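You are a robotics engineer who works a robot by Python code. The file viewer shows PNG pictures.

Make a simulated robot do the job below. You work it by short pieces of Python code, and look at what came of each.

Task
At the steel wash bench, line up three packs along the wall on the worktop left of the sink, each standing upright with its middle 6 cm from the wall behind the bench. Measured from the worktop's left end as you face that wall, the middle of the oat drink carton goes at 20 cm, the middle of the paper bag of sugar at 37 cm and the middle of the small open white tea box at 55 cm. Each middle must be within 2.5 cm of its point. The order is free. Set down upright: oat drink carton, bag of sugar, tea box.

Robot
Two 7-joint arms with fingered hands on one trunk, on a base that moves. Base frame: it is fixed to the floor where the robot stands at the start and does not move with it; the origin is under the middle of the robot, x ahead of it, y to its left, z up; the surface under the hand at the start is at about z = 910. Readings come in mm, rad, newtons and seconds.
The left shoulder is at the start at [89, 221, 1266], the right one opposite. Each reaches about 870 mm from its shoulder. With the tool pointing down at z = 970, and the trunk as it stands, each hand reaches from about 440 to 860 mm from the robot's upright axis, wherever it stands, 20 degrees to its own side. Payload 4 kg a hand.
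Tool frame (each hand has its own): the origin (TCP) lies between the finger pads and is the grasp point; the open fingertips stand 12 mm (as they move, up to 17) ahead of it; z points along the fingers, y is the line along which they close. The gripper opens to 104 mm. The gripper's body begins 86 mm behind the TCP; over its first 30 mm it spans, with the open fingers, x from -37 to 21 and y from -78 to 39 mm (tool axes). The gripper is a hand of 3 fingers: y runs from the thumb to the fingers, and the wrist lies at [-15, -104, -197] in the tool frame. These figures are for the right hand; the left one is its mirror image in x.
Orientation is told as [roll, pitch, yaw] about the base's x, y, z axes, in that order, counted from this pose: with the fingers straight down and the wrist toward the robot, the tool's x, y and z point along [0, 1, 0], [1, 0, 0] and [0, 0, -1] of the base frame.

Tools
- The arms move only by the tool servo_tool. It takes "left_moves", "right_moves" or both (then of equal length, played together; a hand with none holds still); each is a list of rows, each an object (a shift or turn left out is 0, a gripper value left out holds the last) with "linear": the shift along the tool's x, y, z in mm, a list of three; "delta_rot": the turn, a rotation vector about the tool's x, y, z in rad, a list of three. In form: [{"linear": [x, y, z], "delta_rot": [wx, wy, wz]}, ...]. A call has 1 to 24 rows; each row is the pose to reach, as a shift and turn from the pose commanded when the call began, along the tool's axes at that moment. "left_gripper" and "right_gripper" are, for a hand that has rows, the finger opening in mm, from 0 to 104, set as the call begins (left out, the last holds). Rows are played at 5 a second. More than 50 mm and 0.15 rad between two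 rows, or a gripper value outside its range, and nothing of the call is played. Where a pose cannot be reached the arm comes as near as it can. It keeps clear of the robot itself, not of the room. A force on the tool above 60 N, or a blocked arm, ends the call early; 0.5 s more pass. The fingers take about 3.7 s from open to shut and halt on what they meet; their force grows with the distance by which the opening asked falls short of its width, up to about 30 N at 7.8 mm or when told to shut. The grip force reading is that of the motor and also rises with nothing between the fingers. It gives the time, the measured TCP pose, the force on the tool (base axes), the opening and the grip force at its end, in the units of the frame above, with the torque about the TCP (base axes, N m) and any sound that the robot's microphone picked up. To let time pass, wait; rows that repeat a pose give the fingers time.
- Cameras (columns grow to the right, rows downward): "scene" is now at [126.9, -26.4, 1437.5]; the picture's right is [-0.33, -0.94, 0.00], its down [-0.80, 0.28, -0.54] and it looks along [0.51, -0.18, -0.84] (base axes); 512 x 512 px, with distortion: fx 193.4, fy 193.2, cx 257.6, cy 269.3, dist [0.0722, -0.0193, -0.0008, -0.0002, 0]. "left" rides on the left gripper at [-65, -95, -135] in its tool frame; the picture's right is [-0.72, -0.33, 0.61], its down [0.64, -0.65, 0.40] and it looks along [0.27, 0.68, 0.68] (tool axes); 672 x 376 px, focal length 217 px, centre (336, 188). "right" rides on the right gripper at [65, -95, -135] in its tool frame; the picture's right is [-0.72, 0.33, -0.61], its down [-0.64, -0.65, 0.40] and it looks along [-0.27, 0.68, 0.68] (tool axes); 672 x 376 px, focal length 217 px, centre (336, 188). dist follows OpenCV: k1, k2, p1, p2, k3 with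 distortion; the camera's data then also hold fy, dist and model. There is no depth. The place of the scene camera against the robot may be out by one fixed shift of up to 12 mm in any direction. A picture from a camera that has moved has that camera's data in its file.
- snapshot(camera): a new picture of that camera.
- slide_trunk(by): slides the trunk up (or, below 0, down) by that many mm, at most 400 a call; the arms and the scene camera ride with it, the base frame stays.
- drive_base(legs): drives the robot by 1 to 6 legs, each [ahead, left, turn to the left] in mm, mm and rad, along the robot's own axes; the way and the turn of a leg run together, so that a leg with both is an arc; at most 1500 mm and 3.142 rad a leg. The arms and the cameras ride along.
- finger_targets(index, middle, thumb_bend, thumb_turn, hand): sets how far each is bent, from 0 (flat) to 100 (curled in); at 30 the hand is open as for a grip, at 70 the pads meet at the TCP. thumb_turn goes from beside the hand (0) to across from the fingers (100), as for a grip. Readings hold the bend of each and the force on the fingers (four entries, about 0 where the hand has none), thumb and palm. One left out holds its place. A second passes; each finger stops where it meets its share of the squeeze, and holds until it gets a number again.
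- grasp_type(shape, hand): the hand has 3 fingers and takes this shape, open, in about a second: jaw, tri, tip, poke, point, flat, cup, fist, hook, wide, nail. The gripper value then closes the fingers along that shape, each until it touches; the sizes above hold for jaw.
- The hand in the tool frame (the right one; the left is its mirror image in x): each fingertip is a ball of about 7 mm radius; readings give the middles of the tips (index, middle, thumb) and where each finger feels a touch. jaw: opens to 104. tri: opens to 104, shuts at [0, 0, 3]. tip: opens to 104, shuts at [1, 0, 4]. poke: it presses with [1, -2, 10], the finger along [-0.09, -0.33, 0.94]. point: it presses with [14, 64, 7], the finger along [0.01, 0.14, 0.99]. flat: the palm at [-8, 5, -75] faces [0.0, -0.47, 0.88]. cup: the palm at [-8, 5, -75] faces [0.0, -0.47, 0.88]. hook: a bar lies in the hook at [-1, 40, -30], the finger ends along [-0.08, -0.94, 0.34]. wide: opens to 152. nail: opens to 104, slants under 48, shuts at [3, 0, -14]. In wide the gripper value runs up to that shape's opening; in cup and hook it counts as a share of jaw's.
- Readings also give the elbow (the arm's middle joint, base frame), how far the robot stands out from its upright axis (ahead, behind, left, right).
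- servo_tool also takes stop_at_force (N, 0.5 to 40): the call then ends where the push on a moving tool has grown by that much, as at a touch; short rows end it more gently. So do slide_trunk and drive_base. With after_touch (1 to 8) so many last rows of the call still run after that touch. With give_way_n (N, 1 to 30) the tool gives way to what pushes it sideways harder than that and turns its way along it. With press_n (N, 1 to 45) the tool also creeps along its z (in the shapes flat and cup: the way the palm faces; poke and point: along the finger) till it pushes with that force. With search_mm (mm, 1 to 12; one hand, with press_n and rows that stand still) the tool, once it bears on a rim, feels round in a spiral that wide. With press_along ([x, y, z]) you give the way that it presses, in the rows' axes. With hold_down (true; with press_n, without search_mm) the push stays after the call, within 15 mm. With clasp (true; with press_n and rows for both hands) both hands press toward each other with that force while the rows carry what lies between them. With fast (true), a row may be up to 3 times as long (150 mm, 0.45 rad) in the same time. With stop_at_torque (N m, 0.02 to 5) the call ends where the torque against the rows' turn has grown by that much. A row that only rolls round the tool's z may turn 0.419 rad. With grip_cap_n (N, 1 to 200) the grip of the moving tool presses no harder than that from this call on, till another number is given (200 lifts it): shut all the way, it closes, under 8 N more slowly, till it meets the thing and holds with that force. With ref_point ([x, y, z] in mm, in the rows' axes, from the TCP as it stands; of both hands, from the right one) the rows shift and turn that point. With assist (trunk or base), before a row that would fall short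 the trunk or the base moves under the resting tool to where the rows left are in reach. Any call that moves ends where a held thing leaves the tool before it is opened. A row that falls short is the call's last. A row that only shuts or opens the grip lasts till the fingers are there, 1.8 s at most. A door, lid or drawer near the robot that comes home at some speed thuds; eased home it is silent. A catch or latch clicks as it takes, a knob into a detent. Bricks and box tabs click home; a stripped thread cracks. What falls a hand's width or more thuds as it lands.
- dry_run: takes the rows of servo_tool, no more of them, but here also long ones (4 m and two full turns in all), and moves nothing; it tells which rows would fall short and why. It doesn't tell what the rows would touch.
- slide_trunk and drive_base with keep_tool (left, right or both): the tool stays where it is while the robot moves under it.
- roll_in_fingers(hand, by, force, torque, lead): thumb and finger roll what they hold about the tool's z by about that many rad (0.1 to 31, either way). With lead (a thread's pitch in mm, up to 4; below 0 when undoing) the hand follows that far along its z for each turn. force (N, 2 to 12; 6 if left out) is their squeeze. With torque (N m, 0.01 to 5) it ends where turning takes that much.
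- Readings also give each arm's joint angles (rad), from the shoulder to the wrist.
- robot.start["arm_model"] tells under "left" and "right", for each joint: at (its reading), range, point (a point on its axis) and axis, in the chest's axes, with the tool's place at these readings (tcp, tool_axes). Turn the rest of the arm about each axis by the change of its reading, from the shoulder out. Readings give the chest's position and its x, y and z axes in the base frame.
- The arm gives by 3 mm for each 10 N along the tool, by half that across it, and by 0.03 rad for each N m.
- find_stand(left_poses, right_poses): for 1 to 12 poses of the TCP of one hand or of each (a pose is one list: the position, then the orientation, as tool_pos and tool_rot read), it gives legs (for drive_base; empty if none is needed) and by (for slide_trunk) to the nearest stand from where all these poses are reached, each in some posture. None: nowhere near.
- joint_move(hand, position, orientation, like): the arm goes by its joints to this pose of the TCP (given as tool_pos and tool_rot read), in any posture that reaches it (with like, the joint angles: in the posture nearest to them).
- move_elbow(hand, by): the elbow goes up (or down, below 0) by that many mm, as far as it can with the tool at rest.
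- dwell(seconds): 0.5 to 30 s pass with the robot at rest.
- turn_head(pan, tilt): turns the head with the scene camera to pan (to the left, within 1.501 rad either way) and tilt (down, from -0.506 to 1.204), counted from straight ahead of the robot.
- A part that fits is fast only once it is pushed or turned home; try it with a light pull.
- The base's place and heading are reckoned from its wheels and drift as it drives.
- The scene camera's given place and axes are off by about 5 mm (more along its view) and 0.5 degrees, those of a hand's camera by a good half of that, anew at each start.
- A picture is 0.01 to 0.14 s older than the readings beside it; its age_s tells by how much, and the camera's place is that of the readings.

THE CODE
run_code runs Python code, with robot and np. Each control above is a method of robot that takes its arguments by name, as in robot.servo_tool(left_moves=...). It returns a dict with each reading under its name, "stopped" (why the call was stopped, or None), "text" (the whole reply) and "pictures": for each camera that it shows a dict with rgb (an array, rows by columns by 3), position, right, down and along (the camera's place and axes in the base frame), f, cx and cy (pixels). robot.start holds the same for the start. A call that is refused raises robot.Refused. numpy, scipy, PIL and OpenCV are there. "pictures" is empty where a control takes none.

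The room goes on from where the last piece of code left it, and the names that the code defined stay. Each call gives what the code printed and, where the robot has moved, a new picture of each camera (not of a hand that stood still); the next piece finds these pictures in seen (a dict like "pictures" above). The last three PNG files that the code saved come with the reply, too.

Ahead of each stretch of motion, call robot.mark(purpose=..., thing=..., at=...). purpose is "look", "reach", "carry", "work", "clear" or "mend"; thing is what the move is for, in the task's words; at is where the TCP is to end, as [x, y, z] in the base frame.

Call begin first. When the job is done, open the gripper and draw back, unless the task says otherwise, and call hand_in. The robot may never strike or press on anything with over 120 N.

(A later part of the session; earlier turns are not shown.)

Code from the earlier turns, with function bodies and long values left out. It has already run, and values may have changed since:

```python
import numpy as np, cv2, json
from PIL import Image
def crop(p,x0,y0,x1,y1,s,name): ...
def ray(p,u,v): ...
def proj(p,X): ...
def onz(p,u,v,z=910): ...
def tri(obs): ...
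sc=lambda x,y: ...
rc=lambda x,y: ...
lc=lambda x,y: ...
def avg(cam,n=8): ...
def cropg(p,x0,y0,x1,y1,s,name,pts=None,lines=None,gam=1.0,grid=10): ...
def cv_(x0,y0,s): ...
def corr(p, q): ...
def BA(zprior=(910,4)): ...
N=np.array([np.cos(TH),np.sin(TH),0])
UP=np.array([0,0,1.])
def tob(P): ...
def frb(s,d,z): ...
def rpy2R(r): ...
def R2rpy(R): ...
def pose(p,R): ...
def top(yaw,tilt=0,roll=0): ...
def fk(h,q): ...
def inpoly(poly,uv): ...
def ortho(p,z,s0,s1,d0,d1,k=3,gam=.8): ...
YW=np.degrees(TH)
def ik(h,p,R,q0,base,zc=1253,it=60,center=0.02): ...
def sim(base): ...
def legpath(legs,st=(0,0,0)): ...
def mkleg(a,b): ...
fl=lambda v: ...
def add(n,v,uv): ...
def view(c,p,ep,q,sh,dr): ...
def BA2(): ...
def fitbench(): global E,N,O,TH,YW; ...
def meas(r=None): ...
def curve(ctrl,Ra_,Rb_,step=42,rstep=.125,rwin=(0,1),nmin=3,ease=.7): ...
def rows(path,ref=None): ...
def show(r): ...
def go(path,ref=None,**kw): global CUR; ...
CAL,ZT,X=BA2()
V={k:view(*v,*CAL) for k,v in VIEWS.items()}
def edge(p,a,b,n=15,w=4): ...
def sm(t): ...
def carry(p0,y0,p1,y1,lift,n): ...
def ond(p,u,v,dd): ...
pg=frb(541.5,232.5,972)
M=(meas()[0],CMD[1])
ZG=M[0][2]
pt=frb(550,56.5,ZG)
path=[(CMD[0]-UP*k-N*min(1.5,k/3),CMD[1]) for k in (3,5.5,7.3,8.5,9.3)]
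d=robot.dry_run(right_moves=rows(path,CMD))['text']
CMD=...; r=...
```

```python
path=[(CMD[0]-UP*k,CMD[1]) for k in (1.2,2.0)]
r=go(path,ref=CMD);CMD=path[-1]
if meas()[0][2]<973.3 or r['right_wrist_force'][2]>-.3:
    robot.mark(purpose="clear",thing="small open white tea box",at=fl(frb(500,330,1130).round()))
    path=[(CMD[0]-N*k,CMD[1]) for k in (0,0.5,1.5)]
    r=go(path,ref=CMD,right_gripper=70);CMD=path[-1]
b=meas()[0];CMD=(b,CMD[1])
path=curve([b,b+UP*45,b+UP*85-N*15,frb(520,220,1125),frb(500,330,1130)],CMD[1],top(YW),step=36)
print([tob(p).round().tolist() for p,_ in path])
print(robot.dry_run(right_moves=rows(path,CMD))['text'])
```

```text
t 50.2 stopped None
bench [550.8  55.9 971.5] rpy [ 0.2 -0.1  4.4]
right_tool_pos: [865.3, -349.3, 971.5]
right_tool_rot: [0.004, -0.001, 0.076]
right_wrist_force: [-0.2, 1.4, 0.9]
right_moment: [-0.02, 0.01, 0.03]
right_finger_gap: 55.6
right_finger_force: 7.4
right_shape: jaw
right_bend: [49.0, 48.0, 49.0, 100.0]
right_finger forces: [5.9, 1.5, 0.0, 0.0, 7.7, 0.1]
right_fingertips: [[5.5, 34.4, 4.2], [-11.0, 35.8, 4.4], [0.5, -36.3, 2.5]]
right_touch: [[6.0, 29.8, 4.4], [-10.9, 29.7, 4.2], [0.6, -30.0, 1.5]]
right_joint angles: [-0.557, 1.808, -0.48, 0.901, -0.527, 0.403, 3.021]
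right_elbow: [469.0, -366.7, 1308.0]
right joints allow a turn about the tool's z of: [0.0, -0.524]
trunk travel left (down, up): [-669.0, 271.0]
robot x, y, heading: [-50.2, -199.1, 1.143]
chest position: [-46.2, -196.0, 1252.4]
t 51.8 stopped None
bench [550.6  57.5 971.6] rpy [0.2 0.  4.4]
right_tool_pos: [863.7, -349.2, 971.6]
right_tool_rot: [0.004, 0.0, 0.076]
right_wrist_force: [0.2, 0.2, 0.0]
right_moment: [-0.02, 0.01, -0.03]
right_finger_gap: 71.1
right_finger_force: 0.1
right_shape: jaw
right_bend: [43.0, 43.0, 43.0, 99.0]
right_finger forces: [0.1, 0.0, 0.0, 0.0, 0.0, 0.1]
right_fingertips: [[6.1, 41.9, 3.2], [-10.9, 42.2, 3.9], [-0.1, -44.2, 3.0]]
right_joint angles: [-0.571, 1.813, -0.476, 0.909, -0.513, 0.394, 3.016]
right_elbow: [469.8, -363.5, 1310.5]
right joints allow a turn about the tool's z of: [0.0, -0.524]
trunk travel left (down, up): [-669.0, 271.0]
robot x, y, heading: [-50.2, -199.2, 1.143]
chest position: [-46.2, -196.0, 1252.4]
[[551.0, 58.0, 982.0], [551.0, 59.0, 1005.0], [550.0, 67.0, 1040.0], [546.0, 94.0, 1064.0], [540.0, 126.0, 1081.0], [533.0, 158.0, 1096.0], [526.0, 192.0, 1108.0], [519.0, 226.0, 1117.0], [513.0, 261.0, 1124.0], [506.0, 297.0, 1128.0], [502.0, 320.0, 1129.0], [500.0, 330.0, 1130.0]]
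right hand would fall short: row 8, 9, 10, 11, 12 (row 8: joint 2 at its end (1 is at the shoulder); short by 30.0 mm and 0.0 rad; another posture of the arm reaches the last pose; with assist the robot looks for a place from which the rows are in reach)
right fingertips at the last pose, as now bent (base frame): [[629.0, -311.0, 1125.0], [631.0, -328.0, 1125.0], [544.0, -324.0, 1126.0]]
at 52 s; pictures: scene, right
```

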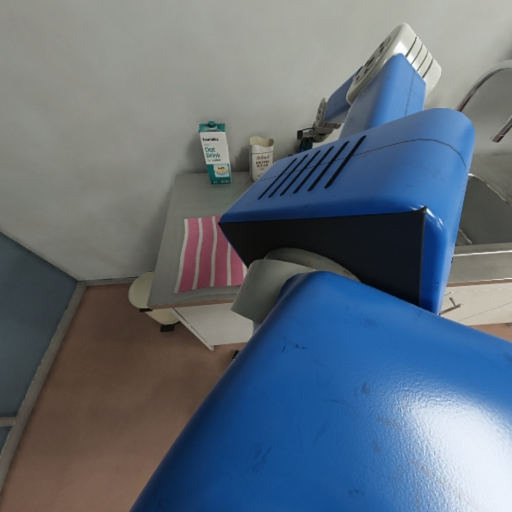

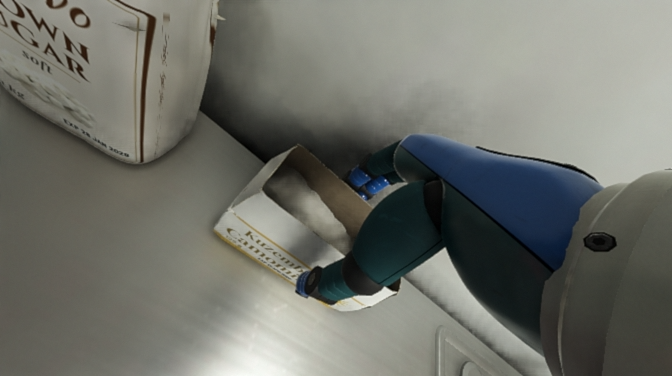

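```python
cands={}
for s_,d_,z_,yw,tl in [(450,260,1070,YW,0),(450,260,1070,YW,15),(430,280,1070,-10,15),(500,230,1070,YW,20),(500,220,1060,YW,0),(400,280,1060,-15,10),(520,200,1060,YW,15),(480,260,1070,YW,30)]:
    e=frb(s_,d_,z_);Re=top(yw,tl)
    pth=curve([b,b+UP*45,b+UP*80-N*15,(b+e)/2*[1,1,0]+UP*z_,e],CMD[1],Re,step=36,rwin=(.25,1))
    cands[(s_,d_,z_,round(yw),tl)]=pth
    cam={'position':e+Re@[65,-95,-135],'right':Re@[-.72,.33,-.61],'down':Re@[-.64,-.65,.40],'along':Re@[-.27,.68,.68],'f':217,'cx':336,'cy':188}
    print((s_,d_,z_,round(yw),tl),robot.dry_run(right_moves=rows(pth,CMD))['text'].split('\n')[0][:130],proj(cam,[frb(s,85,ZT) for s in (200,370,480,620)]).round().tolist())
```

```text
(450, 260, 1070, 5, 0) right hand would fall short: row 9, 11 (row 9: joint 2 at its end (1 is at the shoulder); short by 6.0 mm and 0.0 rad; another pos [[191.0, 73.0], [278.0, 149.0], [324.0, 190.0], [374.0, 233.0]]
(450, 260, 1070, 5, 15) right hand would fall short: row 10, 11 (row 10: joint 2 at its end (1 is at the shoulder); short by 16.0 mm and 0.017 rad; anothe [[162.0, 102.0], [254.0, 176.0], [303.0, 215.0], [355.0, 256.0]]
(430, 280, 1070, -10, 15) every row is in reach [[119.0, 97.0], [241.0, 166.0], [295.0, 196.0], [347.0, 226.0]]
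(500, 230, 1070, 5, 20) every row is in reach [[96.0, 87.0], [210.0, 173.0], [268.0, 217.0], [329.0, 263.0]]
(500, 220, 1060, 5, 0) every row is in reach [[134.0, 47.0], [242.0, 137.0], [297.0, 184.0], [355.0, 233.0]]
(400, 280, 1060, -15, 10) every row is in reach [[135.0, 95.0], [258.0, 159.0], [311.0, 186.0], [361.0, 211.0]]
(520, 200, 1060, 5, 15) every row is in reach [[67.0, 62.0], [196.0, 159.0], [260.0, 208.0], [328.0, 259.0]]
(480, 260, 1070, 5, 30) every row is in reach [[105.0, 114.0], [213.0, 192.0], [268.0, 233.0], [327.0, 275.0]]
at 52 s; pictures: scene
```

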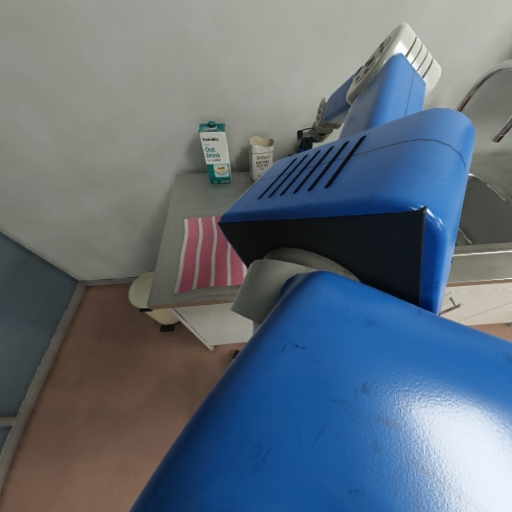

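```python
path=cands[(500,230,1070,5,20)]
robot.mark(purpose="clear",thing="small open white tea box",at=fl(path[-1][0].round()))
r=go(path,ref=CMD);CMD=path[-1]
A7=avg('right',5);V['r7']=view('right',A7,1,*CAL);A8=avg('scene',5);V['s8']=view('scene',A8,1,*CAL)
Image.fromarray(ortho(V['r7'],ZT,-20,680,-40,320,2,gam=.7)).save('a.png')
def box(s,d,l,w,h):
    c=[(s-l/2,d-w/2),(s+l/2,d-w/2),(s+l/2,d+w/2),(s-l/2,d+w/2)]
    return [[frb(*q,z) for q in c+c[:1]] for z in (ZT,ZT+h)]
goal=box(200,51,88,57,192)+box(370,51,97,62,144)+box(550,51,134,57,81)
cropg(V['r7'],0,0,440,320,3,'b.png',lines=goal,gam=.8,grid=0)
cropg(V['s8'],140,105,330,315,5,'c.png',lines=goal,pts=[v for k,v in X.items() if k.startswith('cl')],gam=.8,grid=0)
```

```text
t 55.5 stopped None
bench [ 498.4  229.  1068.2] rpy [  0.1 -20.    4.5]
right_tool_pos: [688.6, -310.9, 1068.2]
right_tool_rot: [0.002, -0.349, 0.079]
right_wrist_force: [-0.2, -0.2, 1.5]
right_moment: [-0.02, -0.03, 0.0]
right_finger_gap: 71.1
right_finger_force: 0.0
right_shape: jaw
right_bend: [43.0, 43.0, 43.0, 99.0]
right_finger forces: [0.0, 0.0, 0.1, 0.1, 0.1, 0.0]
right_fingertips: [[6.1, 41.9, 3.2], [-10.9, 42.2, 3.9], [-0.1, -44.2, 3.0]]
right_joint angles: [0.583, 2.557, -1.752, 2.145, -0.26, -0.475, 2.73]
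right_elbow: [336.3, -397.9, 1473.9]
right joints allow a turn about the tool's z of: [2.967, -0.175]
trunk travel left (down, up): [-669.0, 271.0]
robot x, y, heading: [-50.1, -199.1, 1.143]
chest position: [-47.2, -196.8, 1253.7]
at 55 s; pictures: scene, right, a.png, b.png, c.png
```

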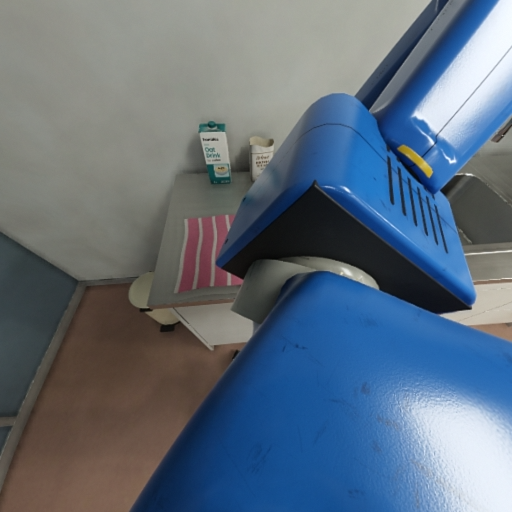

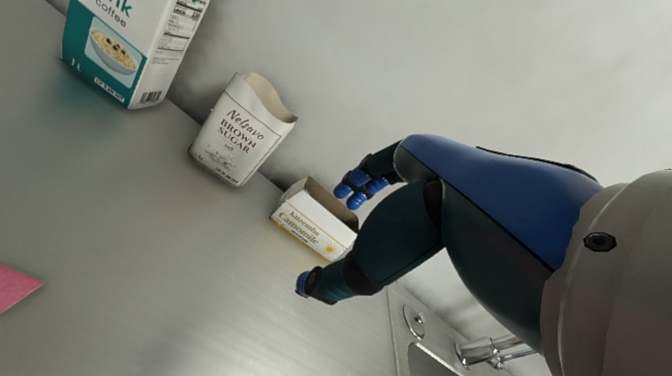

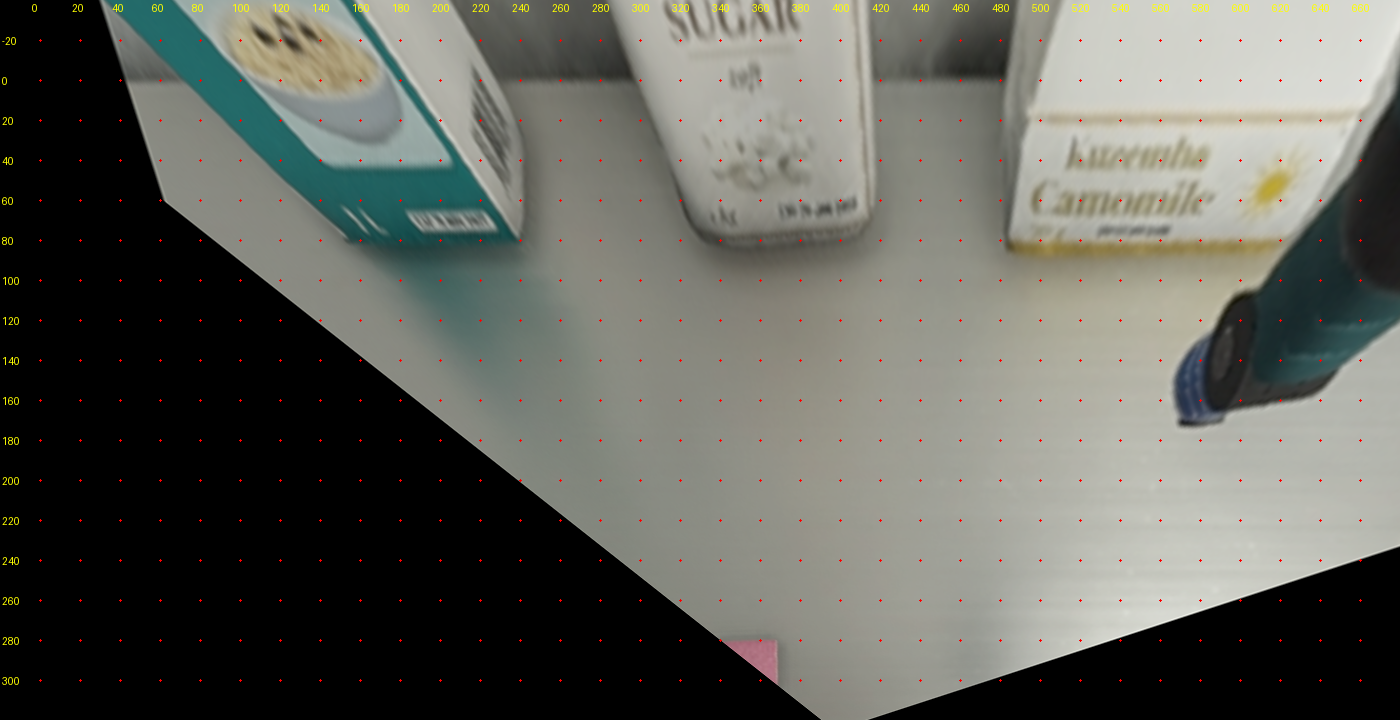

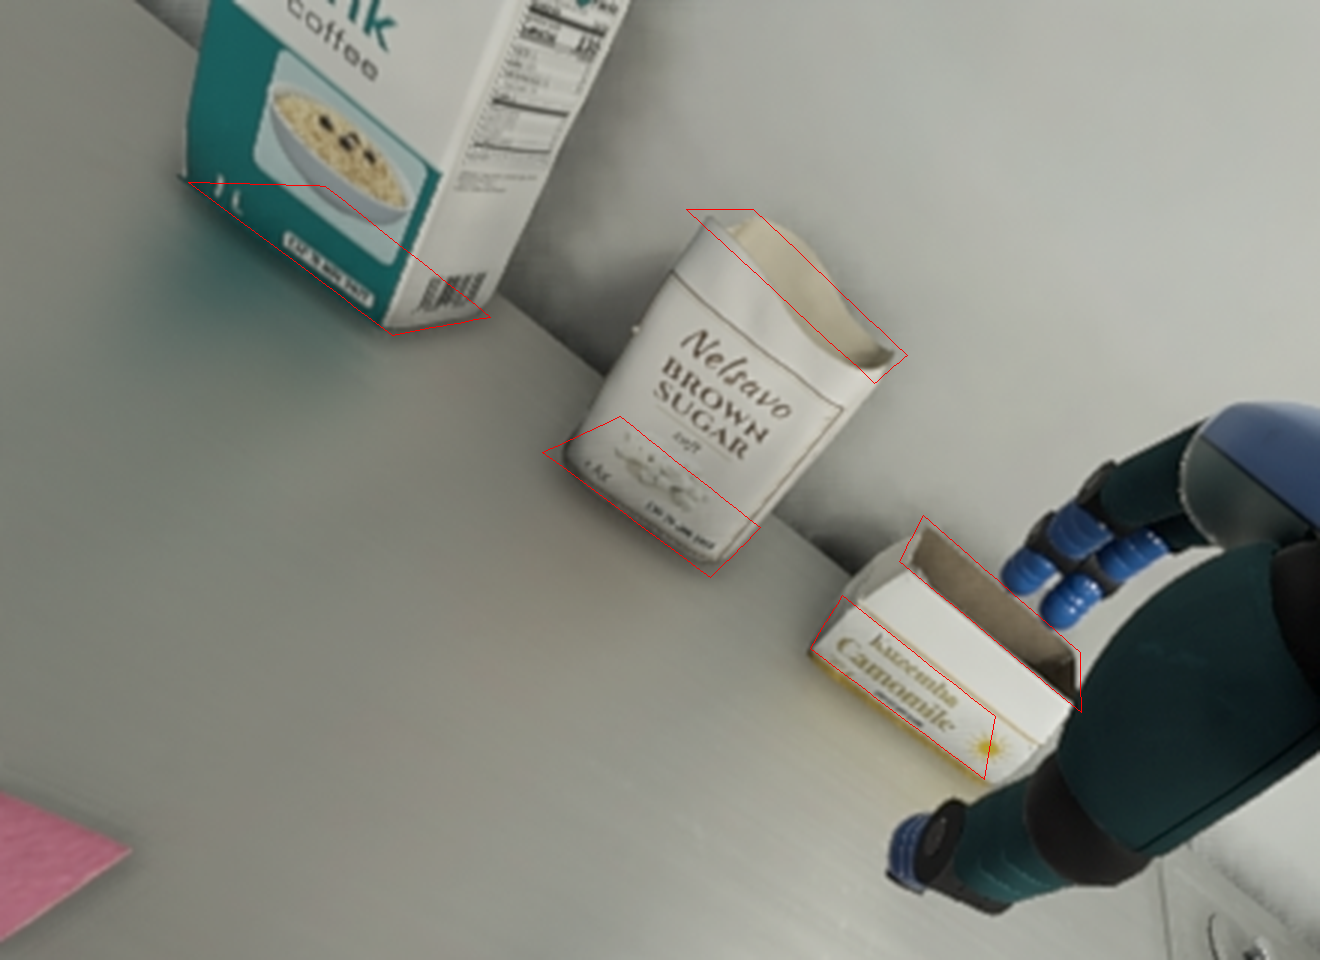

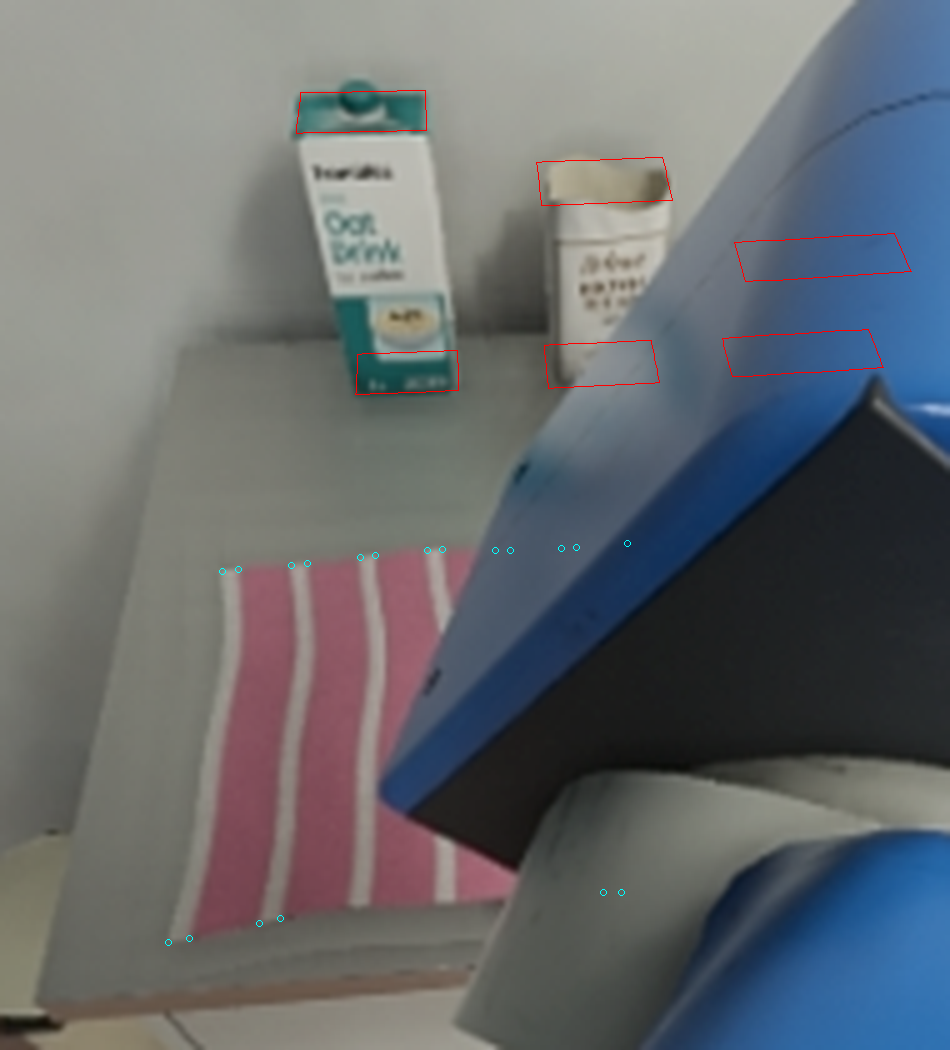

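Request:
hand_in()

```text
Handed in.
```

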